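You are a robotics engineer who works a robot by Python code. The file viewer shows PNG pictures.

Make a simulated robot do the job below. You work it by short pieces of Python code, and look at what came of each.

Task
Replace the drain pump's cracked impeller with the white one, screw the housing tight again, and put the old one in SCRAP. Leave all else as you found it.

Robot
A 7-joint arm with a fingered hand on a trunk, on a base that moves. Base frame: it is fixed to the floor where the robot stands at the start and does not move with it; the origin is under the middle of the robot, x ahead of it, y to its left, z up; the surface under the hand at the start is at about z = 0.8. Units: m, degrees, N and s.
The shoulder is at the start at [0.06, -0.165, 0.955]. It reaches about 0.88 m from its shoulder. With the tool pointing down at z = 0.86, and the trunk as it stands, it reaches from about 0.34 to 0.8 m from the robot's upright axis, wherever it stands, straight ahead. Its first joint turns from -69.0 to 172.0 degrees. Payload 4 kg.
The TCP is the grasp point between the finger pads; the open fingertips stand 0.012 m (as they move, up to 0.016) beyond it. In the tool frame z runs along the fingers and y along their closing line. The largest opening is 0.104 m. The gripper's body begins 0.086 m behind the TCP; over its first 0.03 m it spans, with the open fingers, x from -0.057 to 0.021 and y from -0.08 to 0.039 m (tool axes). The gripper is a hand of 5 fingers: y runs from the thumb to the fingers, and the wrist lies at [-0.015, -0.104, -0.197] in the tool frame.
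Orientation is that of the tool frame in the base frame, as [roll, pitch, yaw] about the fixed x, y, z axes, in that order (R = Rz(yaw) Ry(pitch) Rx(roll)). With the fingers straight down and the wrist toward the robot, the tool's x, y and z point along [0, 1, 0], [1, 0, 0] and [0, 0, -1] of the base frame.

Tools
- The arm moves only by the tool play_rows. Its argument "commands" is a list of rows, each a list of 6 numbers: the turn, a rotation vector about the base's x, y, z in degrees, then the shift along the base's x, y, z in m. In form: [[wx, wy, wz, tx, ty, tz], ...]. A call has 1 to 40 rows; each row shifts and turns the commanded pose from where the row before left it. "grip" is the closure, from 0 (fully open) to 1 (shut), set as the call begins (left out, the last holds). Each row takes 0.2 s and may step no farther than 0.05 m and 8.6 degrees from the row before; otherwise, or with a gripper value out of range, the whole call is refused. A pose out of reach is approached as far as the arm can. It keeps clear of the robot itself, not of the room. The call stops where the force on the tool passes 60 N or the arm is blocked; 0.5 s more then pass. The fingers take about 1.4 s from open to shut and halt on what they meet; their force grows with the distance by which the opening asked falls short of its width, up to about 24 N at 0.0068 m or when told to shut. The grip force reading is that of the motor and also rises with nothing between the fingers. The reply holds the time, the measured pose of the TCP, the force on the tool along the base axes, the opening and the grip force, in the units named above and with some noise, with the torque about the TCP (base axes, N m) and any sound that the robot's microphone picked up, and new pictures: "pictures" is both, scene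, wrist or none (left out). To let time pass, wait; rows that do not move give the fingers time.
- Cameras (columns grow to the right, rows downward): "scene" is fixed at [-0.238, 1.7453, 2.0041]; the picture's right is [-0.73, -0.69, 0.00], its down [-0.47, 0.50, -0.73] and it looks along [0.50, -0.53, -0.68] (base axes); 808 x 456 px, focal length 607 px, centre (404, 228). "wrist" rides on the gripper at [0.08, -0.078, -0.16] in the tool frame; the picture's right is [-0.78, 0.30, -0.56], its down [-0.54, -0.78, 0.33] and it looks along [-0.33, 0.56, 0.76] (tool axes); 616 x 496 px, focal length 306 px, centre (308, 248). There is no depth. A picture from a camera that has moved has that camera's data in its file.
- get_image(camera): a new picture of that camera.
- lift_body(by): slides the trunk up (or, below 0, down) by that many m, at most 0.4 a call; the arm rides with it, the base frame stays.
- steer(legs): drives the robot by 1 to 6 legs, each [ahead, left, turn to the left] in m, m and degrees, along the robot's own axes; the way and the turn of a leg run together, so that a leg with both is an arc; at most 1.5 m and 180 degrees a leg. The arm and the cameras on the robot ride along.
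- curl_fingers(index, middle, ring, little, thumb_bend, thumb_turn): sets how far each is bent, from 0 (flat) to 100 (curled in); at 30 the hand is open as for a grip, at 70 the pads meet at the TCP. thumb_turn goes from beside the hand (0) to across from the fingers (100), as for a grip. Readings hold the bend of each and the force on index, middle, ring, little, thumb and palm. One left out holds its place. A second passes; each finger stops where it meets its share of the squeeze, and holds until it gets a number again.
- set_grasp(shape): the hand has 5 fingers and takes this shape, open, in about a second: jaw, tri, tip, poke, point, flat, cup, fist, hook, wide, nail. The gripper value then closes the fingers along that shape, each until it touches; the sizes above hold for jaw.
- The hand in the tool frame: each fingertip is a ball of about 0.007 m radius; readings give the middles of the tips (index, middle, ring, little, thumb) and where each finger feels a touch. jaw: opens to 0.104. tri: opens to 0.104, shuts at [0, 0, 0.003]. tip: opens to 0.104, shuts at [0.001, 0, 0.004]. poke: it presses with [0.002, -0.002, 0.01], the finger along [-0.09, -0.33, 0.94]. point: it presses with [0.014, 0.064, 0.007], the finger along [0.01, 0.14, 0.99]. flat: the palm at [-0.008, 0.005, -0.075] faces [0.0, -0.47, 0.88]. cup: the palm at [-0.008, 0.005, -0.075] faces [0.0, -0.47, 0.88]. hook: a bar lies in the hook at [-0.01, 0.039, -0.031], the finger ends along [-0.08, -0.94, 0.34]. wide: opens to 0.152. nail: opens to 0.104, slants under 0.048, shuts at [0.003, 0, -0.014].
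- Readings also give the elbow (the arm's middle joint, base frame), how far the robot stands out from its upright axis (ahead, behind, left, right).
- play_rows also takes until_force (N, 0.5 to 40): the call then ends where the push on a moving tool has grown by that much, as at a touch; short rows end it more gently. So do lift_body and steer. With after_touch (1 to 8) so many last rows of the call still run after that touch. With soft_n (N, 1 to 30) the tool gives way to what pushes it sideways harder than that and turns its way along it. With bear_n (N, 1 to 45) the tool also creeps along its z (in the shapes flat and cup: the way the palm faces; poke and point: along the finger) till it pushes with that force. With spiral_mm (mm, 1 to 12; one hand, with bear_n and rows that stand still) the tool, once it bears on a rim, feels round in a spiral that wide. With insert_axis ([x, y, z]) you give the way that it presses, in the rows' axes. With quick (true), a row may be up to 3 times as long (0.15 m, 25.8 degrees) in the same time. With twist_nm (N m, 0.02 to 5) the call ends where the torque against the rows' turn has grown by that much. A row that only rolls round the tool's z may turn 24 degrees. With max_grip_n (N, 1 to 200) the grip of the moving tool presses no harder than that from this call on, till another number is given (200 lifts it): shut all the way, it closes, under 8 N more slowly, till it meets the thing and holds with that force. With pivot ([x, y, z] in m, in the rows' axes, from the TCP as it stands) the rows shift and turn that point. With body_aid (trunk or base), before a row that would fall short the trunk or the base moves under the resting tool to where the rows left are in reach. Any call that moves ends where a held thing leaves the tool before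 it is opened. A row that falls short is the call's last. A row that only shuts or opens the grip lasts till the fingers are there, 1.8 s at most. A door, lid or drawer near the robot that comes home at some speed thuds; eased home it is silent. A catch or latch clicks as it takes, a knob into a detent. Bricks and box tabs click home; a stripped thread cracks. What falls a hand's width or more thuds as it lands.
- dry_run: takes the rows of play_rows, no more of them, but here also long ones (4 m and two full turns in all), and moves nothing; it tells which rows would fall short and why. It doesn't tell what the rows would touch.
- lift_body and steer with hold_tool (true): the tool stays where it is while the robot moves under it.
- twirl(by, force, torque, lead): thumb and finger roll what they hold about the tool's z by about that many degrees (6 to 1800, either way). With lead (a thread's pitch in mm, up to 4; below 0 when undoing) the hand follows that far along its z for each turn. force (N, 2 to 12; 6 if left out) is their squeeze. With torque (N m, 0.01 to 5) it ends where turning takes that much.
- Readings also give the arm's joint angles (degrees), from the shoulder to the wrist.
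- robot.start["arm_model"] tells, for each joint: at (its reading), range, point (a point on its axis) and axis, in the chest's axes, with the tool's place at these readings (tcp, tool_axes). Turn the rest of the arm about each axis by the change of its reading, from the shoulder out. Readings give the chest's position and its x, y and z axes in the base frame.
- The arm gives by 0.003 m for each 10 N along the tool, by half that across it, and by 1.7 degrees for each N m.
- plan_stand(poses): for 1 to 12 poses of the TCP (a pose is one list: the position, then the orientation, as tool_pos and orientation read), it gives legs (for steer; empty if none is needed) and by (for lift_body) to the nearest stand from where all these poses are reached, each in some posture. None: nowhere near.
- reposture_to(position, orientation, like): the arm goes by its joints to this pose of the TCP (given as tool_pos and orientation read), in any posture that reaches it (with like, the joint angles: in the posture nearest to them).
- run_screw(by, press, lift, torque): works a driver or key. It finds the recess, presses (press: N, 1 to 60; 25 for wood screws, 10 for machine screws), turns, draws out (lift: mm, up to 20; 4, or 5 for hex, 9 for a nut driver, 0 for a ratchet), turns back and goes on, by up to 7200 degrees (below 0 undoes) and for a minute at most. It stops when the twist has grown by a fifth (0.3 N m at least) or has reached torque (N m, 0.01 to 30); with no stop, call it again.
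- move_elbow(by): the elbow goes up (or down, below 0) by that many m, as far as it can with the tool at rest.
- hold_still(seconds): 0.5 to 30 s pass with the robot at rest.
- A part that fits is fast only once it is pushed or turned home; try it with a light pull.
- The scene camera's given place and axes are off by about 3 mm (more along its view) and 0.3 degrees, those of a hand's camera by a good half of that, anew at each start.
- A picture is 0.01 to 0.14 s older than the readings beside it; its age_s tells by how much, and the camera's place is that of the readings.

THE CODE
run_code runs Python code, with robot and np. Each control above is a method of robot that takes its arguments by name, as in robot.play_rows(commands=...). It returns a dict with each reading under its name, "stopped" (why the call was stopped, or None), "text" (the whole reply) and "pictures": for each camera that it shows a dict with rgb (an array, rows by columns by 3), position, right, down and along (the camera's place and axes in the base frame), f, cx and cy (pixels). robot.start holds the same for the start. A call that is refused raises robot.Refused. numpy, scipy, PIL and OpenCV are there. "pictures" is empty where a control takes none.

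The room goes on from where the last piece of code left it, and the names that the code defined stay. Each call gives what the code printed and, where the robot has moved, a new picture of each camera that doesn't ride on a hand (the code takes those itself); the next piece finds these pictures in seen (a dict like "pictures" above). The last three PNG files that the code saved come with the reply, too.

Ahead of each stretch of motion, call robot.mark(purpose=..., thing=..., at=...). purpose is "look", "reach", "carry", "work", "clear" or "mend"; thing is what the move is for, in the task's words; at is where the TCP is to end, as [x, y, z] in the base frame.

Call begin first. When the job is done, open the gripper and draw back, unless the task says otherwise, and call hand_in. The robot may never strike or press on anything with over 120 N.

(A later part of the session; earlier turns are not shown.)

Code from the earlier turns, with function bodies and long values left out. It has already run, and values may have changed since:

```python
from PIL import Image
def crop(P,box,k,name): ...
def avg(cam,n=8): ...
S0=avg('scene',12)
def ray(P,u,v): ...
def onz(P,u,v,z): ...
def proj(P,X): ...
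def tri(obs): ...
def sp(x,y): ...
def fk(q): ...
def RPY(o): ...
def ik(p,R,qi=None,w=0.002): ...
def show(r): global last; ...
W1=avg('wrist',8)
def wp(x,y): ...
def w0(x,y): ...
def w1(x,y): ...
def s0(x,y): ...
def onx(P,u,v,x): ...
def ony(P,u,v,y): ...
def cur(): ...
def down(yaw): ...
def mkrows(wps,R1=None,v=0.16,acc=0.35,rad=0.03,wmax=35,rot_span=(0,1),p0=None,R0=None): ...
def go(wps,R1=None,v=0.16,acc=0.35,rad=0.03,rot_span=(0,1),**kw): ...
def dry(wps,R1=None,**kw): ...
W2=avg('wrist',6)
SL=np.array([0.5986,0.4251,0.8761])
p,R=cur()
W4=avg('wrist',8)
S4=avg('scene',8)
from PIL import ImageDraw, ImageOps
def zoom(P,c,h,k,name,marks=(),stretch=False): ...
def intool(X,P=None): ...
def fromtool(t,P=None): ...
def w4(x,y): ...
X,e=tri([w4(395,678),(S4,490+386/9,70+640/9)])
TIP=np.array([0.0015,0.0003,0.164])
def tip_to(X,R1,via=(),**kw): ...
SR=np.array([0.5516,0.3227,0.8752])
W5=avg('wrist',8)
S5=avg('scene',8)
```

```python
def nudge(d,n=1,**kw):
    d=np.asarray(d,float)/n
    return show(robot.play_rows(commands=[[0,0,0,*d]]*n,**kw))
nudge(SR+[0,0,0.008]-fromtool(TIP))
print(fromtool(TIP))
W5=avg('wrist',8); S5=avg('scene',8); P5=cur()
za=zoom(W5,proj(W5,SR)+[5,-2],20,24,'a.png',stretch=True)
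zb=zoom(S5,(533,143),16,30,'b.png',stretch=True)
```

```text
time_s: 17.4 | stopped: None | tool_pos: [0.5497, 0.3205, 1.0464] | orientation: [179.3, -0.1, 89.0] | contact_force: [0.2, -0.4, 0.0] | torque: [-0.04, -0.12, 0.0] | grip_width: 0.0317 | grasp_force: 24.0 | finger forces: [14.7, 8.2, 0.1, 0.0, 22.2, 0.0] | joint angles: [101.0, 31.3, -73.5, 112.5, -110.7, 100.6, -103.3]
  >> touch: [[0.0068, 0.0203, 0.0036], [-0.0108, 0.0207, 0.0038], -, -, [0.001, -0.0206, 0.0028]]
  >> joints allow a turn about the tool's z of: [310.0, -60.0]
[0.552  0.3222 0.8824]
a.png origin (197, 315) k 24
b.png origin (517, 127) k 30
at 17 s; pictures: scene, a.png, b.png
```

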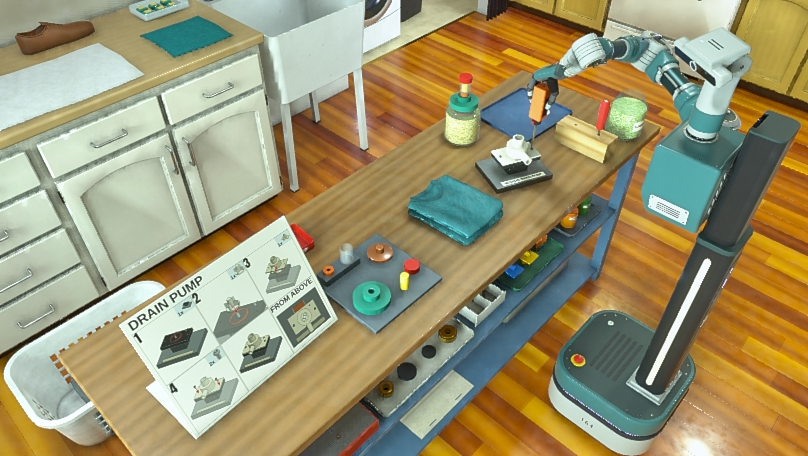

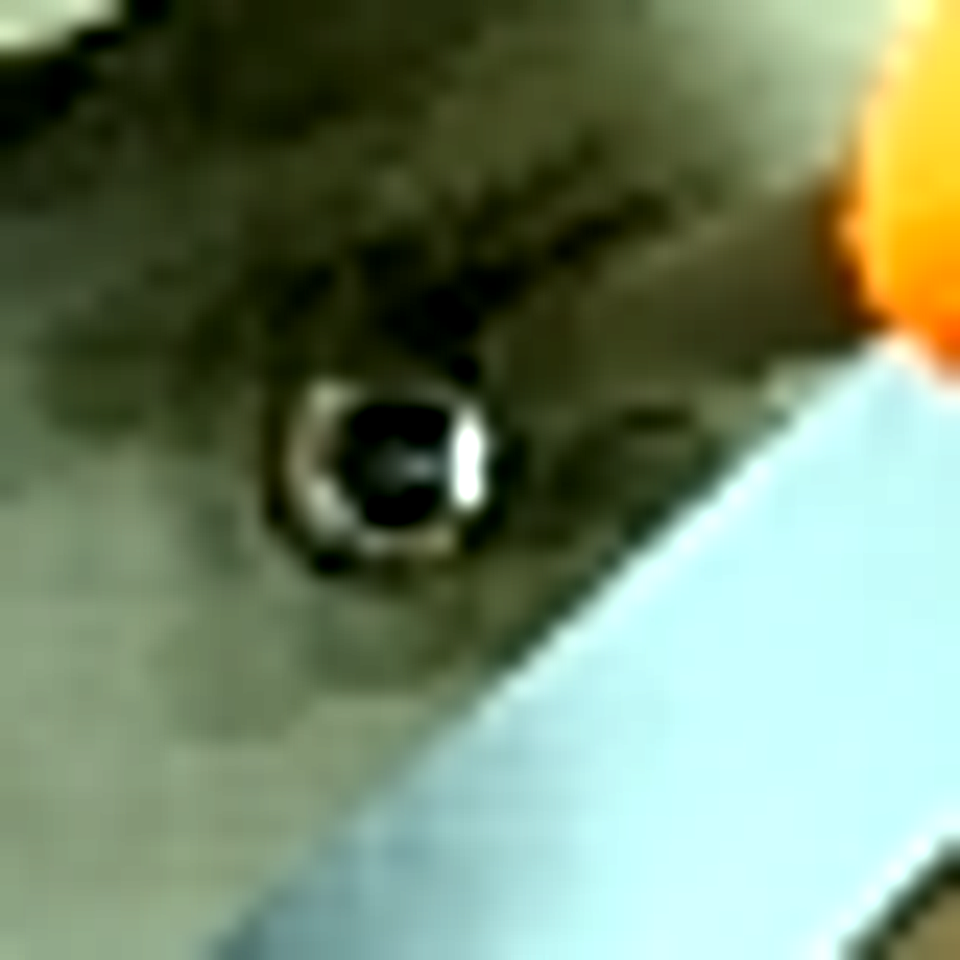

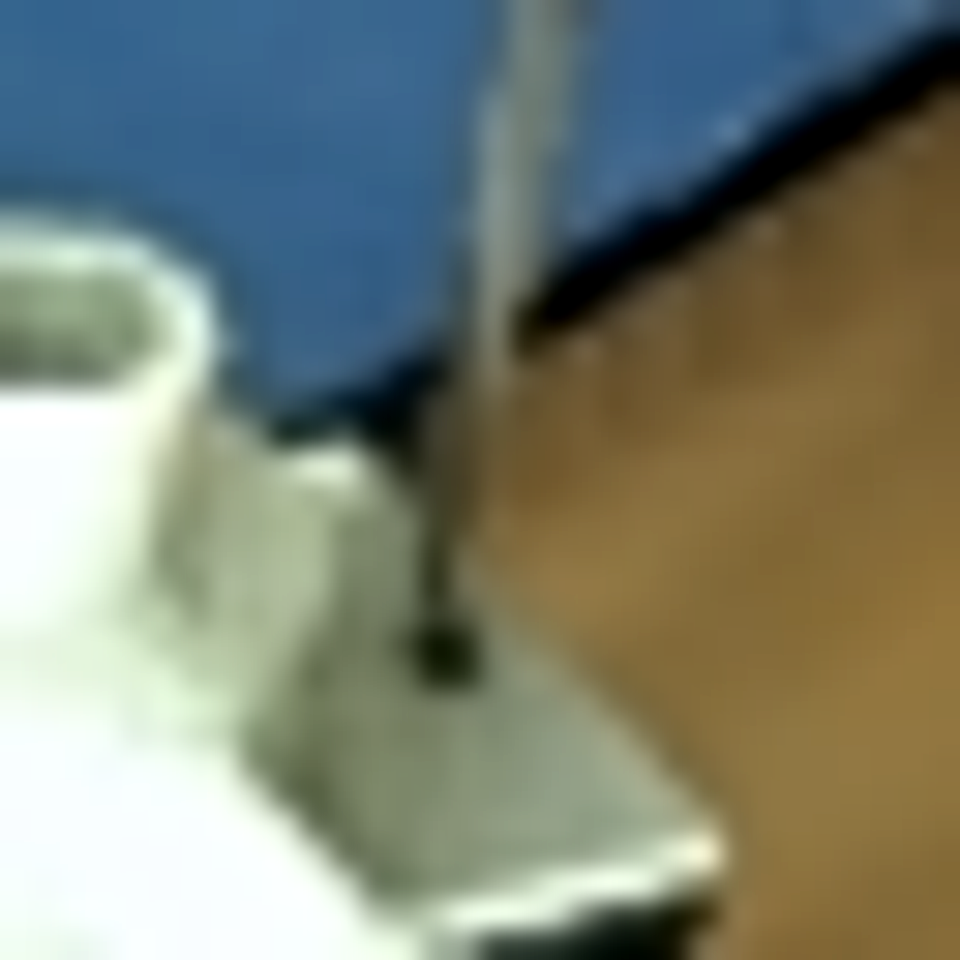

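```python
show(robot.play_rows(commands=[[0,0,0,0,0,0.006],[0]*6,[0]*6,[0]*6]))
TIP=np.array([0.0015,0.0003,0.171]); print(fromtool(TIP))
W5=avg('wrist',8); S5=avg('scene',8); P5=cur()
za=zoom(W5,proj(W5,SR)+[5,-2],20,24,'a.png',stretch=True,marks=[SR,fromtool(TIP),fromtool(TIP-[0,0,0.04])])
zb=zoom(S5,(533,143),16,30,'b.png',stretch=True,marks=[SR,fromtool(TIP),fromtool(TIP-[0,0,0.04])])
```

```text
time_s: 18.3 | stopped: None | tool_pos: [0.5497, 0.3212, 1.0509] | orientation: [179.4, 0.0, 89.0] | contact_force: [0.9, 0.0, -2.7] | torque: [-0.02, 0.01, -0.01] | grip_width: 0.0319 | grasp_force: 23.9 | finger forces: [14.2, 7.9, 0.0, 0.0, 22.2, 0.1] | joint angles: [101.5, 31.2, -73.2, 111.9, -110.1, 100.9, -103.7]
  >> mean force: [0.04, -0.1, -3.1]
  >> touch: [[0.0071, 0.0209, 0.0036], [-0.0109, 0.0212, 0.0046], -, -, [0.0001, -0.0213, 0.002]]
  >> joints allow a turn about the tool's z of: [310.0, -60.0]
[0.5518 0.3227 0.8799]
a.png origin (195, 314) k 24
b.png origin (517, 127) k 30
at 18 s; pictures: scene, a.png, b.png
```

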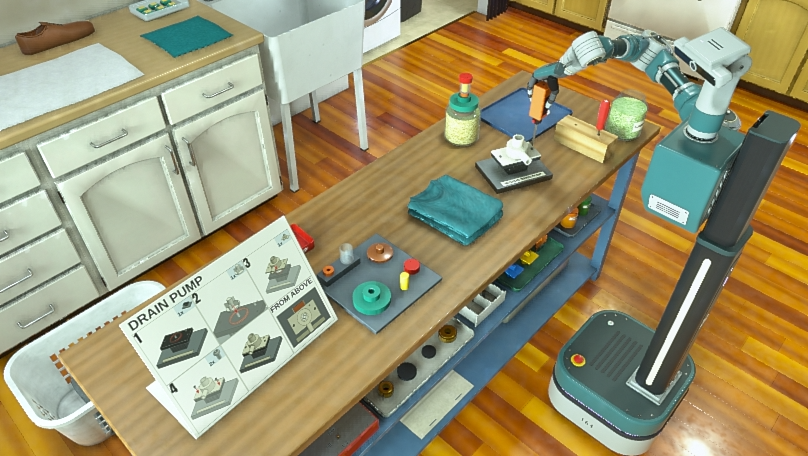

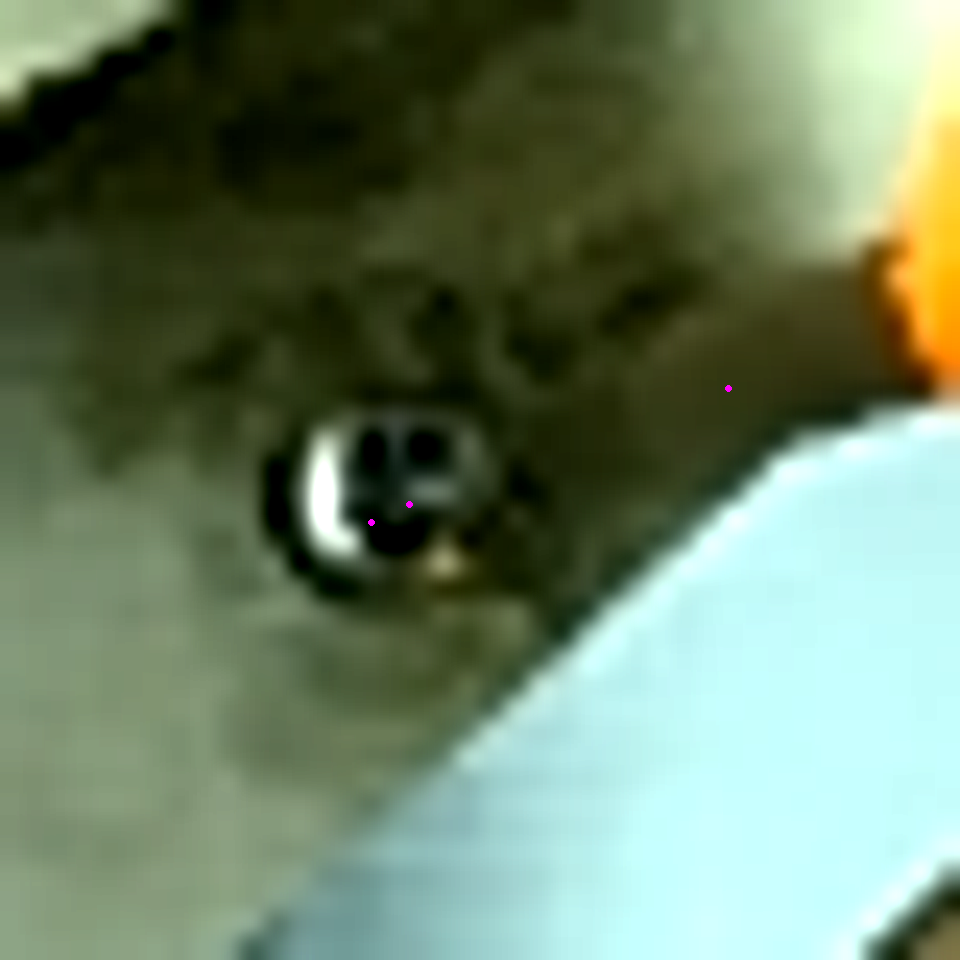

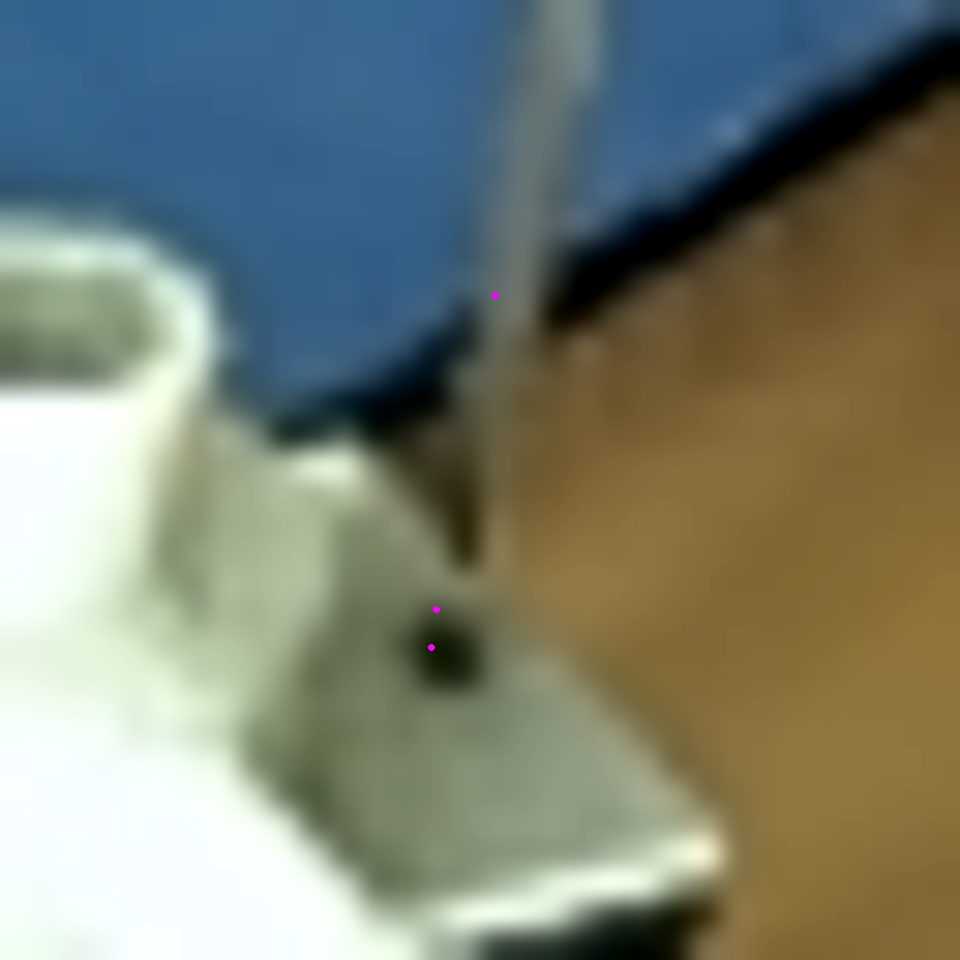

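```python
robot.mark(purpose='work',thing='right housing screw',at=[0.5497,0.3212,1.052])
r=show(robot.run_screw(by=-5400,press=12,lift=1)); print(r['text'])
print(fromtool(TIP))
W6=avg('wrist',8); S6=avg('scene',8)
za=zoom(W6,proj(W6,SR)+[10,-8],40,12,'a.png')
zb=zoom(S6,(533,133),30,16,'b.png')
```

```text
time_s: 80.9 | stopped: it comes no further out | tool_pos: [0.5494, 0.325, 1.0511] | orientation: [179.4, 0.7, 88.8] | contact_force: [-0.7, -1.2, -3.0] | torque: [-0.02, 0.02, -0.03] | grip_width: 0.0319 | grasp_force: 24.3 | finger forces: [14.4, 7.5, 0.1, 0.0, 21.8, 0.0] | joint angles: [102.1, 30.1, -74.0, 111.5, -110.2, 101.2, -103.2]
  >> touch: [[0.0059, 0.0207, 0.0038], [-0.0109, 0.0211, 0.0042], -, -, [-0.0002, -0.0214, 0.0029]]
  >> turned: 0.0
time_s: 80.9
tool_pos: [0.5494, 0.325, 1.0511]
orientation: [179.4, 0.7, 88.8]
contact_force: [-0.7, -1.2, -3.0]
torque: [-0.02, 0.02, -0.03]
grip_width: 0.0319
grasp_force: 24.3
shape: jaw
bend: [56.0, 56.0, 62.0, 62.0, 55.0, 100.0]
finger forces: [14.4, 7.5, 0.1, 0.0, 21.8, 0.0]
fingertips: [[0.0059, 0.0247, 0.0037], [-0.011, 0.0258, 0.0039], [-0.0274, 0.0179, -0.0001], [-0.0428, 0.0188, -0.012], [0.0, -0.0257, 0.0027]]
touch: [[0.0059, 0.0207, 0.0038], [-0.0109, 0.0211, 0.0042], -, -, [-0.0002, -0.0214, 0.0029]]
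joint angles: [102.1, 30.1, -74.0, 111.5, -110.2, 101.2, -103.2]
elbow: [0.3982, 0.0142, 1.1546]
trunk travel left (down, up): [-0.579, 0.331]
robot x, y, heading: [0.0418, 0.3342, -0.1]
stands out: [0.571, 0.24, 0.24, 0.391]
chest position: [0.0435, 0.332, 1.0853]
chest axes: [[1.0, 0.0, -0.003], [0.0, 1.0, 0.0018], [0.003, -0.0018, 1.0]]
turned: 0.0
stopped: it comes no further out
[0.5515 0.3244 0.8801]
a.png origin (182, 290) k 12
b.png origin (503, 103) k 16
at 81 s; pictures: scene, a.png, b.png
```

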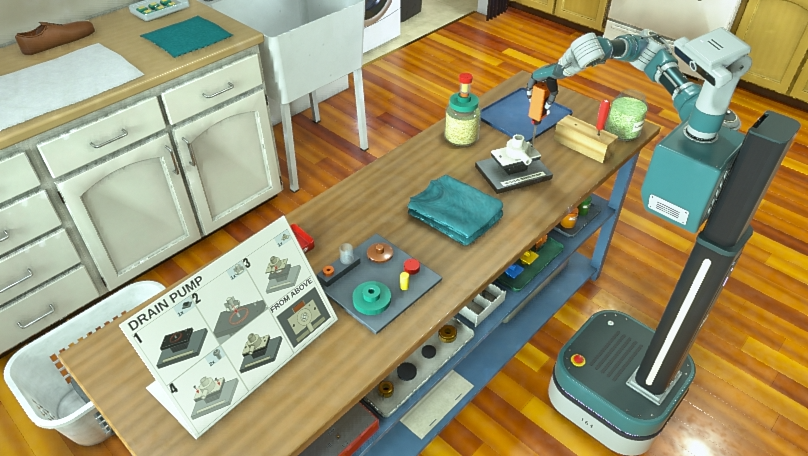

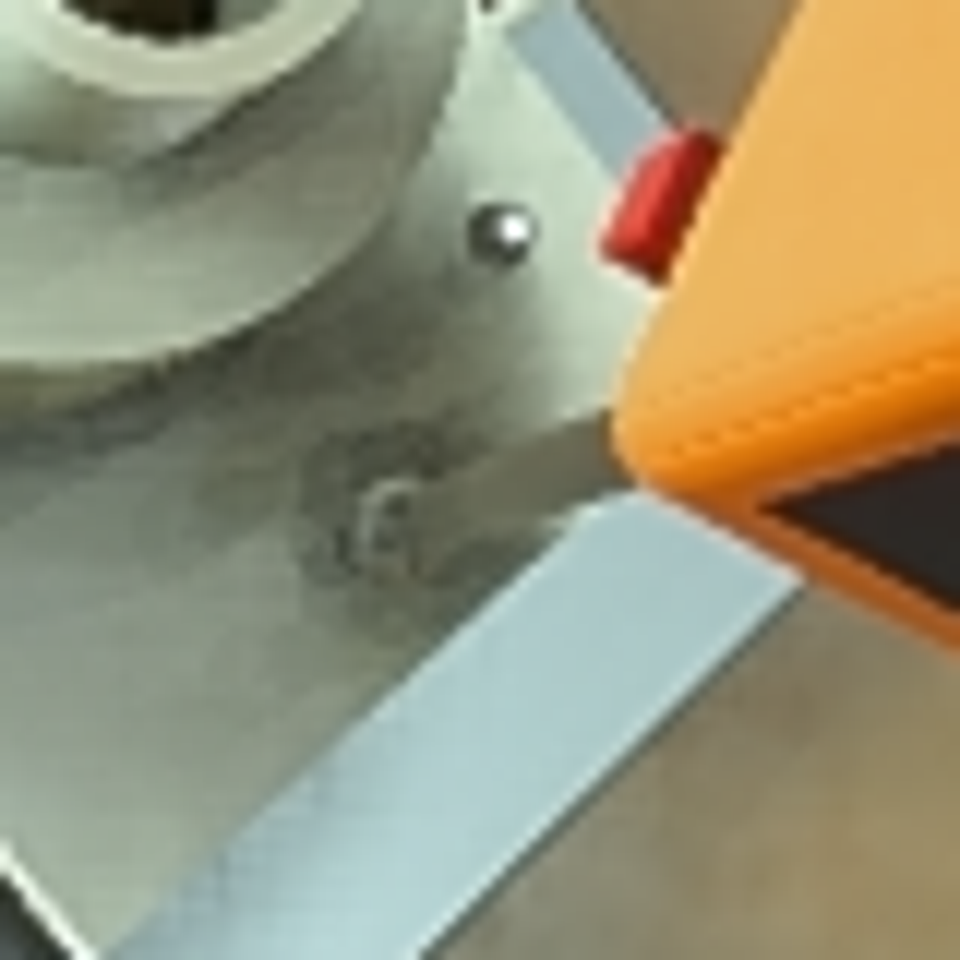

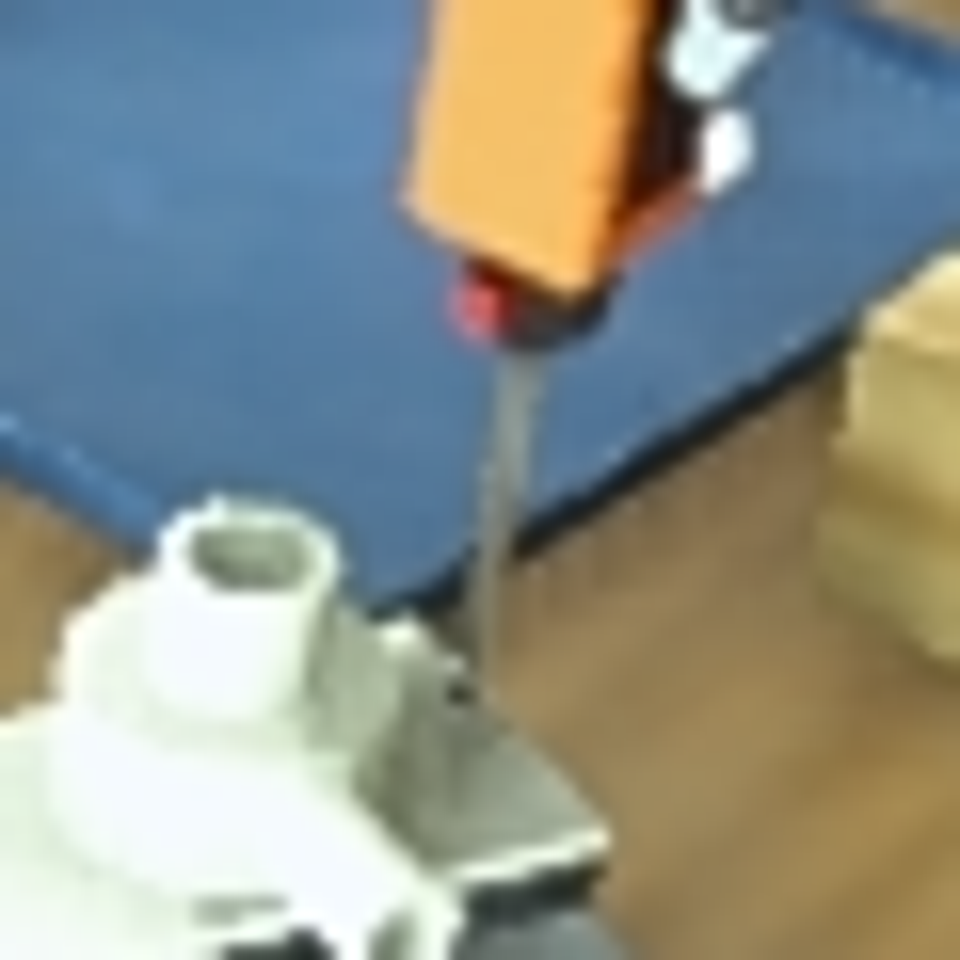

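```python
def side(Ps,box,k,name,stretch=False):
    ims=[Image.fromarray(P['rgb']).crop(box).resize(((box[2]-box[0])*k,(box[3]-box[1])*k),Image.BICUBIC) for P in Ps]
    if stretch: ims=[ImageOps.autocontrast(i,cutoff=1,preserve_tone=True) for i in ims]
    o=Image.new('RGB',(sum(i.width for i in ims),ims[0].height)); x=0
    for i in ims: o.paste(i,(x,0)); x+=i.width
    o.save(name)
side([S0,S5,S6],(520,134,545,162),20,'a.png')
side([W5,W6],(170,230,350,370),4,'b.png')
side([W5,W6],(196,316,236,352),18,'c.png',True)
```

```text
at 81 s; pictures: a.png, b.png, c.png
```

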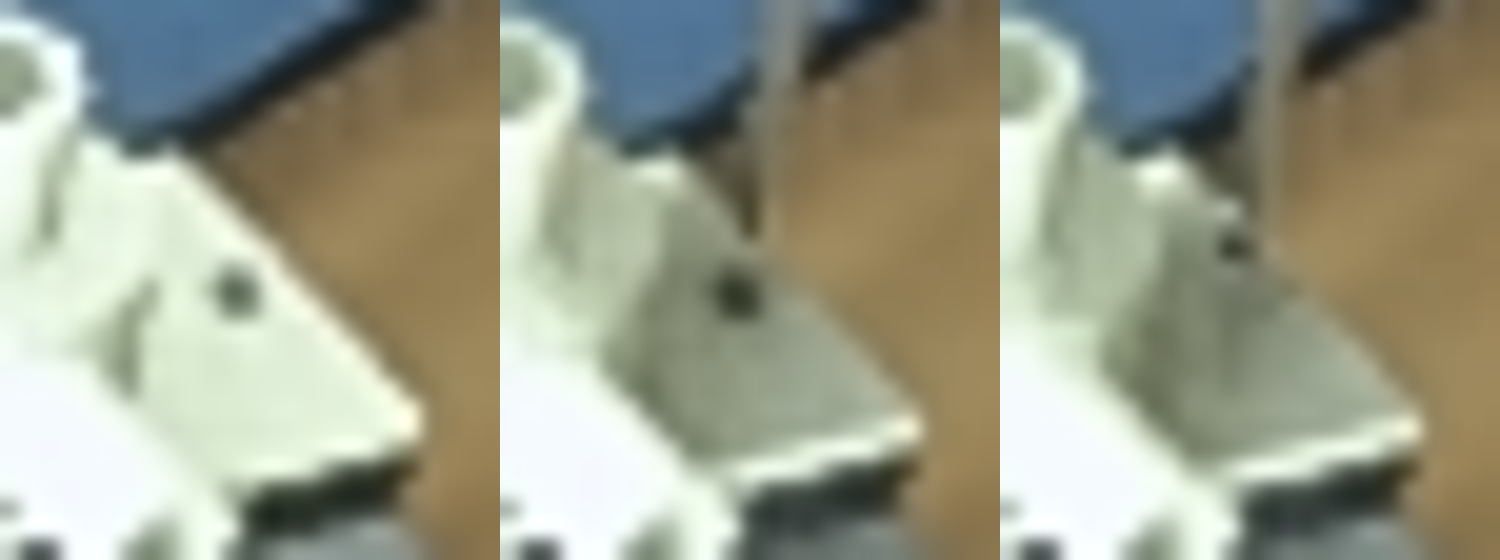

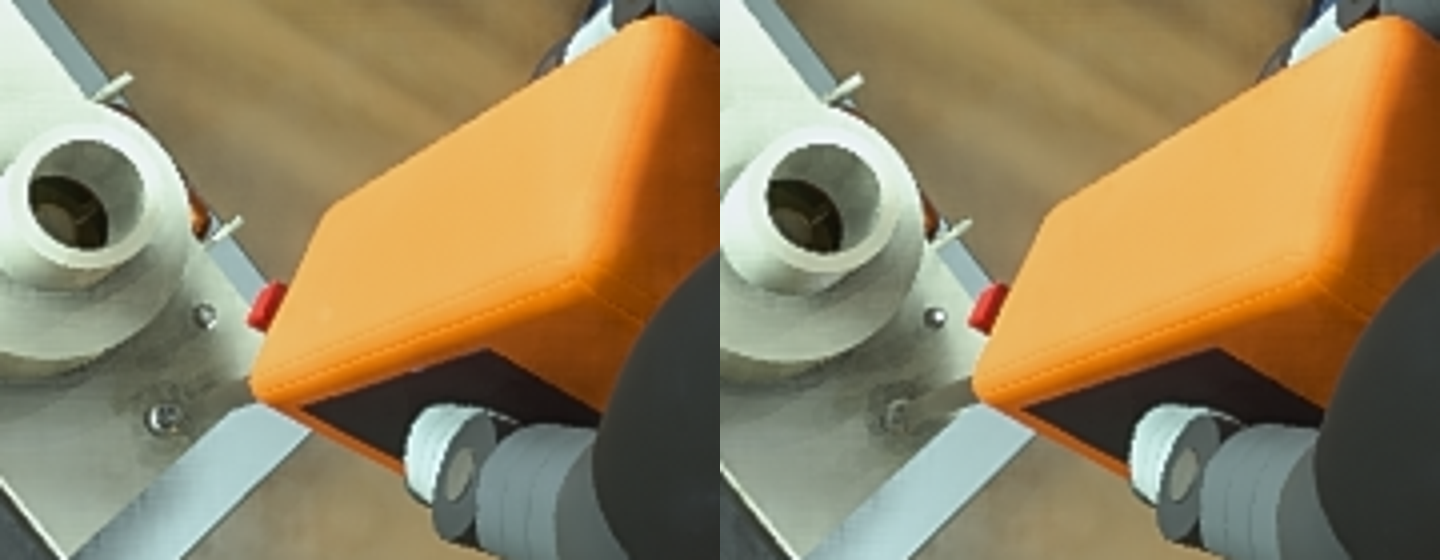

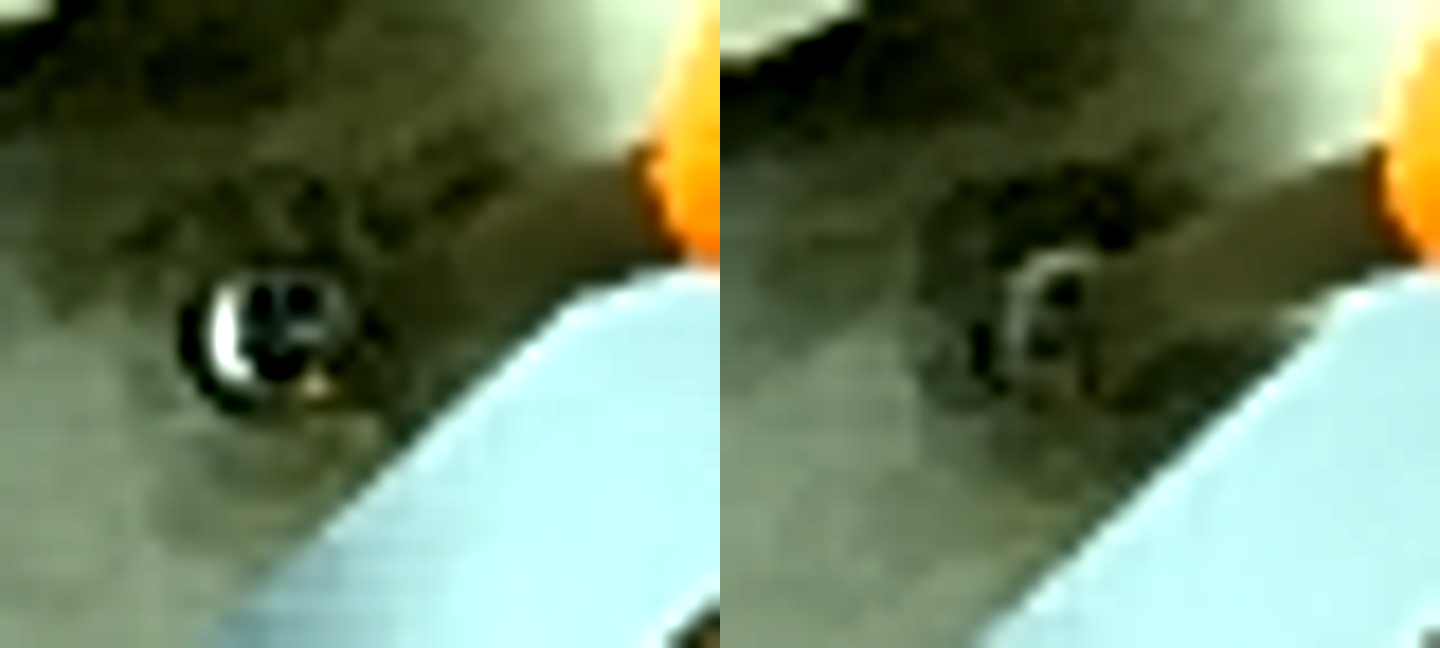

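```python
robot.mark(purpose='clear',thing='right housing screw',at=[0.553,0.329,1.062])
Z=[0]*6
def look(X,name='a.png',h=24,k=20,sc=True):
    W=avg('wrist',8); S=avg('scene',8)
    ims=[]
    for P,hh,kk in [(W,h,int(720/(2*h))),(S,12,30)]:
        u,v=np.round(proj(P,X)).astype(int)
        im=Image.fromarray(P['rgb']).crop((u-hh,v-hh,u+hh,v+hh)).resize((2*hh*kk,2*hh*kk),Image.BICUBIC)
        ims.append(ImageOps.autocontrast(im,cutoff=0.5,preserve_tone=True)); print('origin',(u-hh,v-hh),'k',kk)
    o=Image.new('RGB',(1440,720)); o.paste(ims[0],(0,0)); o.paste(ims[1],(720,0)); o.save(name)
    return W,S
show(robot.play_rows(commands=[[0,0,0,0.0007,0.0007,-0.0007],[0,0,0,0.0009,0.0009,0],[0,0,0,0.0009,0.0009,0],Z,Z,Z]))
print(fromtool(TIP))
W7,S7=look(SR+[0,0,0.008])
```

```text
time_s: 82.2 | stopped: None | tool_pos: [0.552, 0.3263, 1.052] | orientation: [179.5, 0.7, 88.8] | contact_force: [0.4, 0.2, -1.8] | torque: [0.01, 0.09, 0.02] | grip_width: 0.0319 | grasp_force: 23.8 | finger forces: [14.2, 7.3, 0.0, 0.0, 22.1, 0.0] | joint angles: [102.1, 29.7, -74.1, 110.9, -110.3, 101.1, -103.4]
  >> mean force: [-0.6, 0.0, -2.11]
  >> touch: [[0.0062, 0.0207, 0.0041], [-0.0107, 0.0212, 0.004], -, -, [-0.0002, -0.0215, 0.0029]]
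  >> joints allow a turn about the tool's z of: [310.0, -60.0]
[0.5538 0.3257 0.881 ]
origin (np.int64(193), np.int64(314)) k 15
origin (np.int64(520), np.int64(134)) k 30
at 82 s; pictures: scene, a.png
```

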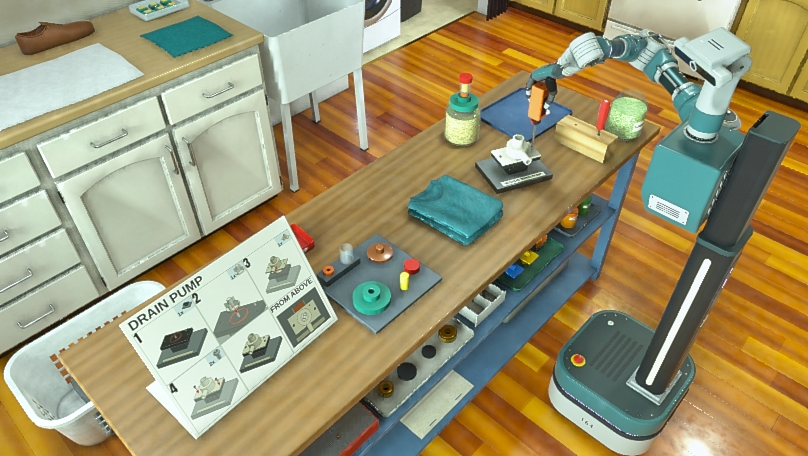

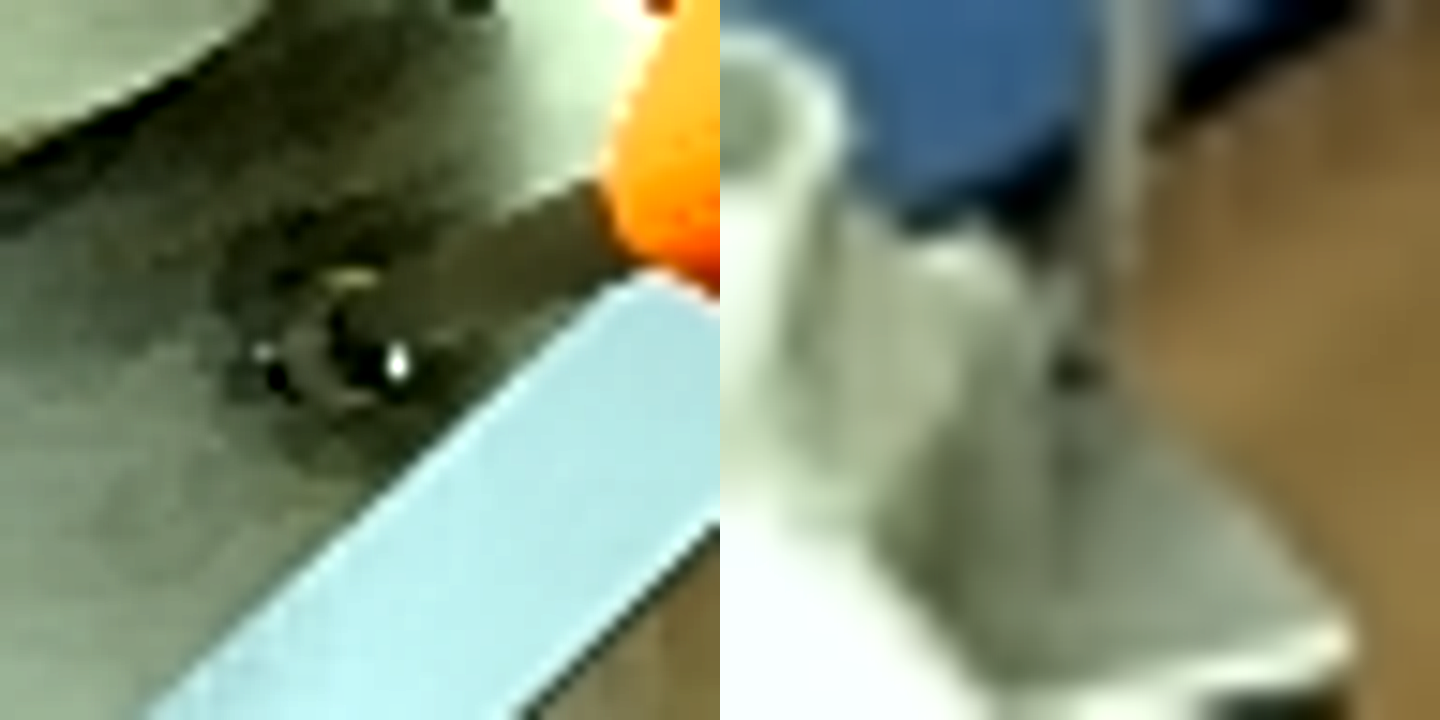

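```python
show(robot.play_rows(commands=[[0,0,0,0.0006,0.0006,0.0008]]*4+[[0,0,0,0.001,0.001,0.002]]*2+[Z,Z,Z]))
print(fromtool(TIP))
W8,S8=look(SR+[0,0,0.008])
```

```text
time_s: 84.1 | stopped: None | tool_pos: [0.5565, 0.3333, 1.0578] | orientation: [179.3, 0.7, 88.8] | contact_force: [-0.2, 0.1, -2.8] | torque: [-0.03, 0.01, -0.01] | grip_width: 0.0319 | grasp_force: 23.8 | finger forces: [14.4, 7.5, 0.0, 0.0, 22.0, 0.0] | joint angles: [102.7, 28.5, -74.1, 109.0, -110.2, 101.2, -104.0]
  >> mean force: [0.21, 0.39, -3.11]
  >> touch: [[0.006, 0.0206, 0.0044], [-0.0114, 0.0204, 0.0035], -, -, [-0.0003, -0.0212, 0.0029]]
  >> joints allow a turn about the tool's z of: [130.0, -60.0]
[0.5589 0.3327 0.8868]
origin (np.int64(193), np.int64(321)) k 15
origin (np.int64(520), np.int64(134)) k 30
at 84 s; pictures: scene, a.png
```

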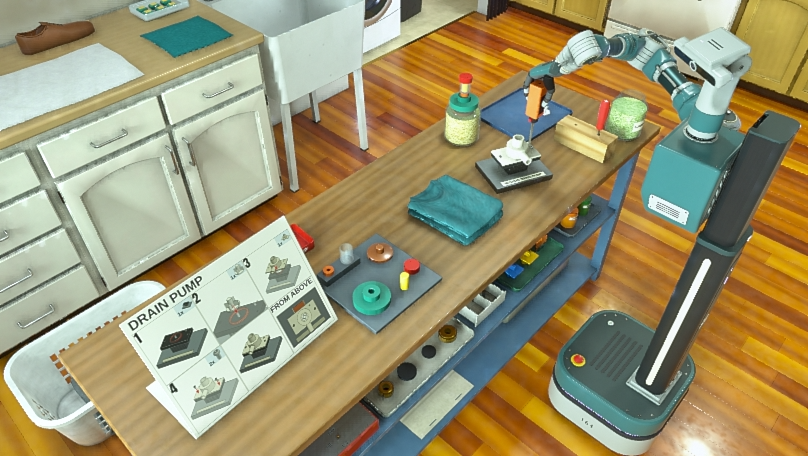

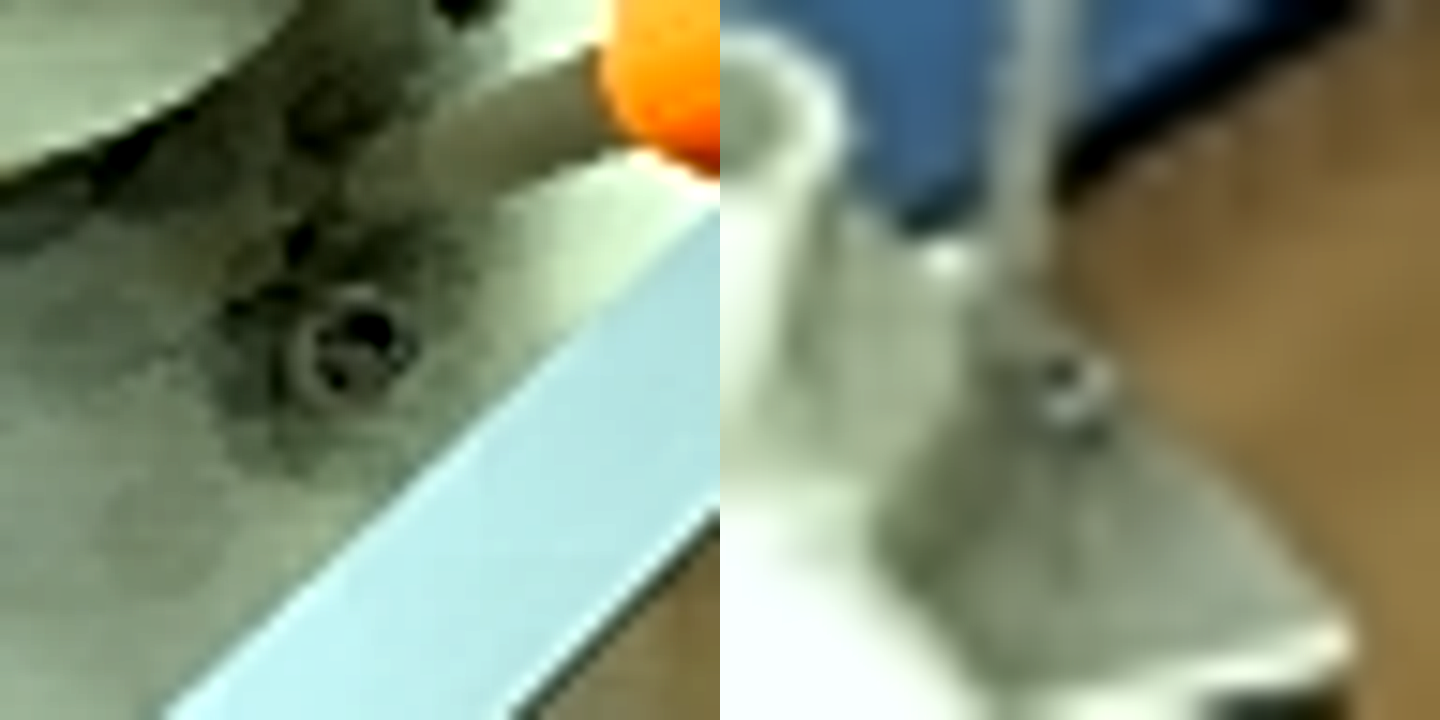

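```python
robot.mark(purpose='reach',thing='left housing screw',at=[0.5986,0.424,1.055])
t=fromtool(TIP)
tip_to(SL+[0,0,0.009],down(89),via=[[t[0]+0.003,t[1],0.955],[SL[0],SL[1],0.955]],v=0.12,rad=0.035)
print(fromtool(TIP))
W9=avg('wrist',8); S9=avg('scene',8); P9=cur()
za=zoom(W9,proj(W9,SL)+[5,-2],20,24,'a.png',stretch=True,marks=[SL,fromtool(TIP),fromtool(TIP-[0,0,0.04])])
zb=zoom(S9,proj(S9,SL)+[1,-6],16,30,'b.png',stretch=True,marks=[SL,fromtool(TIP),fromtool(TIP-[0,0,0.04])])
```

```text
time_s: 86.8 | stopped: None | tool_pos: [0.5989, 0.4231, 1.0557] | orientation: [-179.8, -0.1, 89.4] | contact_force: [0.4, -0.7, -3.1] | torque: [0.02, 0.07, 0.01] | grip_width: 0.0319 | grasp_force: 24.0 | finger forces: [14.2, 7.4, 0.0, 0.1, 21.7, 0.0] | joint angles: [105.9, 13.7, -80.2, 91.3, -110.5, 95.1, -104.5]
  >> touch: [[0.0064, 0.021, 0.004], [-0.0113, 0.0211, 0.0042], -, -, [-0.0001, -0.021, 0.0026]]
  >> joints allow a turn about the tool's z of: [90.0, -60.0]
[0.5986 0.4249 0.8847]
a.png origin (196, 314) k 24
b.png origin (485, 134) k 30
at 87 s; pictures: scene, a.png, b.png
```

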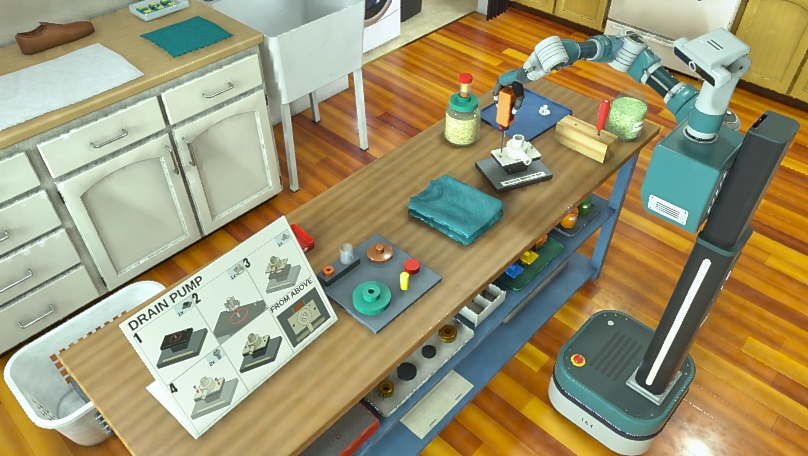

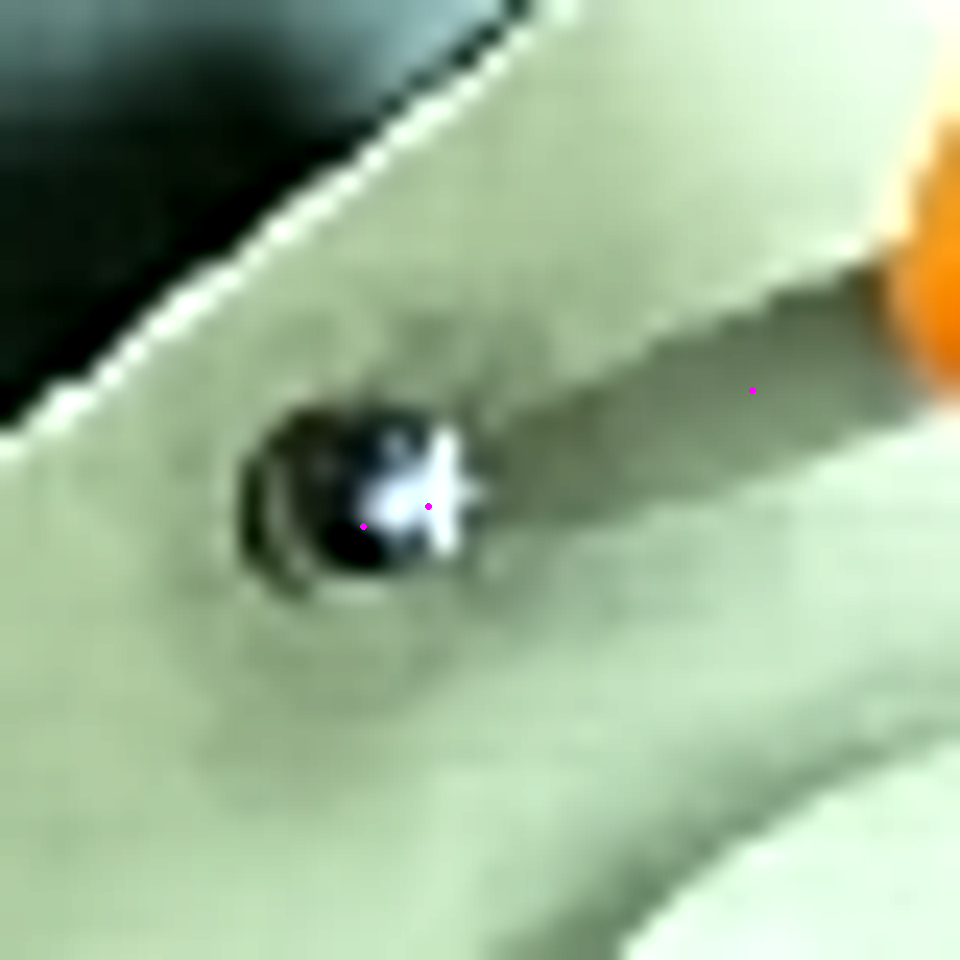

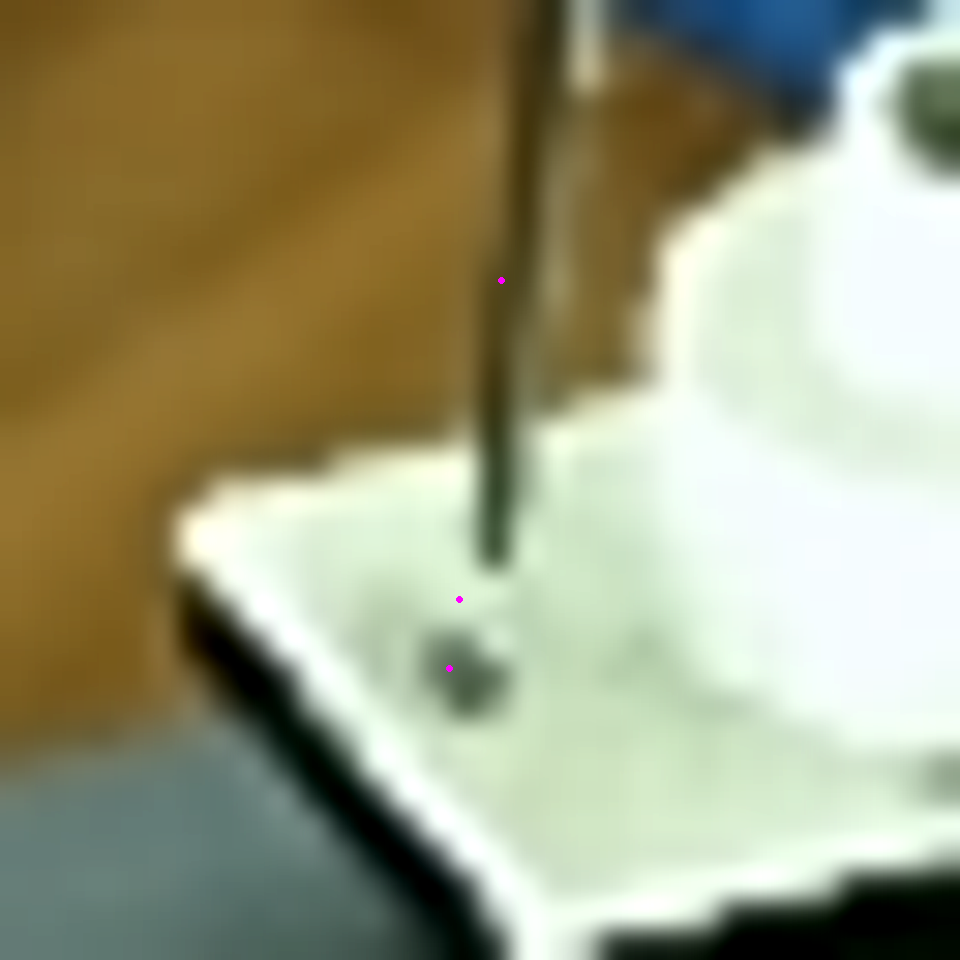

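```python
nudge([0.0009,0.0010,-0.003]); print(fromtool(TIP))
robot.mark(purpose='work',thing='left housing screw',at=[0.5995,0.424,1.052])
r=show(robot.run_screw(by=-5400,press=12,lift=1))
print(fromtool(TIP))
W10,S10=look(SL+[0,0,0.008])
```

```text
time_s: 87.4 | stopped: None | tool_pos: [0.599, 0.4244, 1.055] | orientation: [-179.8, -0.1, 89.3] | contact_force: [1.2, -0.1, -2.9] | torque: [0.03, -0.01, -0.01] | grip_width: 0.0319 | grasp_force: 24.8 | finger forces: [14.3, 7.4, 0.1, 0.0, 21.6, 0.0] | joint angles: [105.7, 13.6, -80.4, 91.2, -110.7, 94.9, -104.4]
  >> touch: [[0.006, 0.0214, 0.0038], [-0.0115, 0.0218, 0.0043], -, -, [0.0005, -0.0215, 0.003]]
  >> joints allow a turn about the tool's z of: [90.0, -60.0]
[0.5987 0.4262 0.884 ]
time_s: 108.9 | stopped: it comes no further out | tool_pos: [0.5999, 0.4257, 1.0505] | orientation: [-179.8, -0.7, 89.3] | contact_force: [0.0, 0.3, -3.8] | torque: [-0.05, 0.0, 0.01] | grip_width: 0.0323 | grasp_force: 24.0 | finger forces: [14.4, 7.8, 0.1, 0.1, 22.2, 0.0] | joint angles: [105.4, 13.9, -80.7, 91.8, -110.9, 94.2, -103.7]
  >> touch: [[0.0059, 0.0211, 0.0034], [-0.0111, 0.0202, 0.0038], -, -, [-0.0002, -0.0207, 0.0027]]
  >> turned: 0.0
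[0.5996 0.4293 0.8795]
origin (np.int64(193), np.int64(312)) k 15
origin (np.int64(488), np.int64(142)) k 30
at 109 s; pictures: scene, a.png
```

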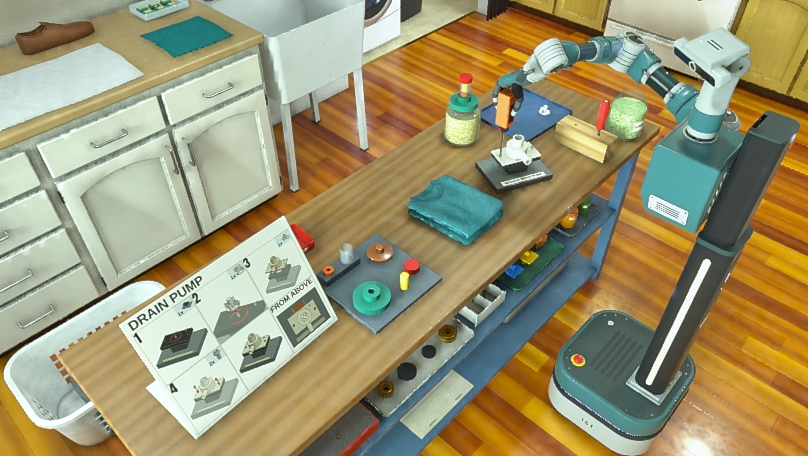

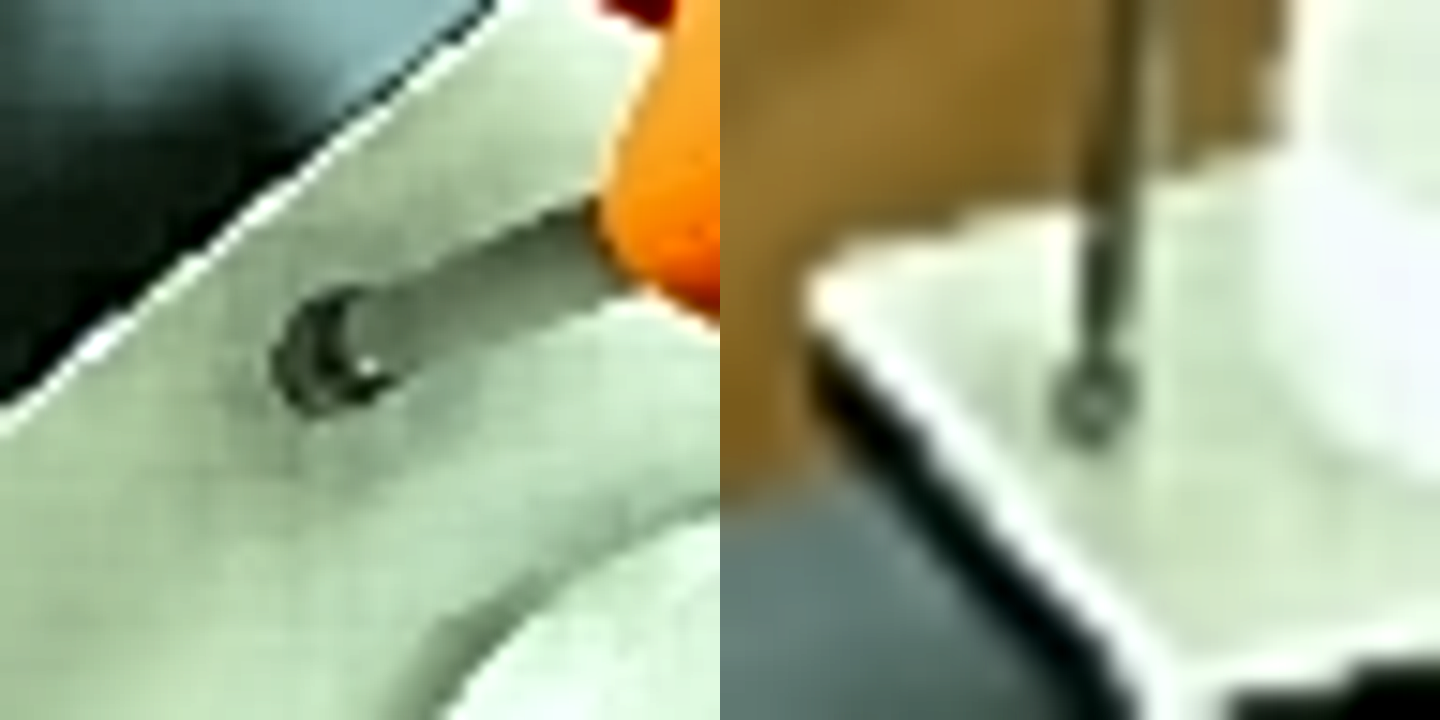

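```python
print(proj(W10,SL+[0,0,0.006]),proj(W10,fromtool(TIP)),W10['position'],fromtool([0.08,-0.078,-0.16]))
robot.mark(purpose='clear',thing='left housing screw',at=[0.593,0.419,1.057])
s=-1
show(robot.play_rows(commands=[[0,0,0,s*0.0007,s*0.0007,-0.0005]]+[[0,0,0,s*0.0009,s*0.0009,0]]*3+[[0,0,0,s*0.0006,s*0.0006,0.0008]]*4+[[0,0,0,s*0.001,s*0.001,0.002]]*2))
print(fromtool(TIP))
W11,S11=look(SL+[0,0,0.006])
```

```text
[216.2513 336.6632] [212.3867 334.3063] [0.5232 0.5041 1.2107] [0.5234 0.5047 1.2117]
time_s: 111.2 | stopped: None | tool_pos: [0.5928, 0.4182, 1.0593] | orientation: [-179.9, -0.7, 89.3] | contact_force: [-0.1, 0.2, -4.2] | torque: [0.03, -0.04, 0.0] | grip_width: 0.0319 | grasp_force: 23.9 | finger forces: [14.4, 7.6, 0.0, 0.0, 21.9, 0.1] | joint angles: [106.1, 15.2, -80.0, 93.7, -110.0, 95.2, -103.3]
  >> touch: [[0.0061, 0.0213, 0.0033], [-0.0113, 0.0206, 0.0036], -, -, [0.0007, -0.0207, 0.0031]]
  >> joints allow a turn about the tool's z of: [100.0, -60.0]
[0.5928 0.4218 0.8883]
origin (np.int64(187), np.int64(302)) k 15
origin (np.int64(488), np.int64(143)) k 30
at 111 s; pictures: scene, a.png
```

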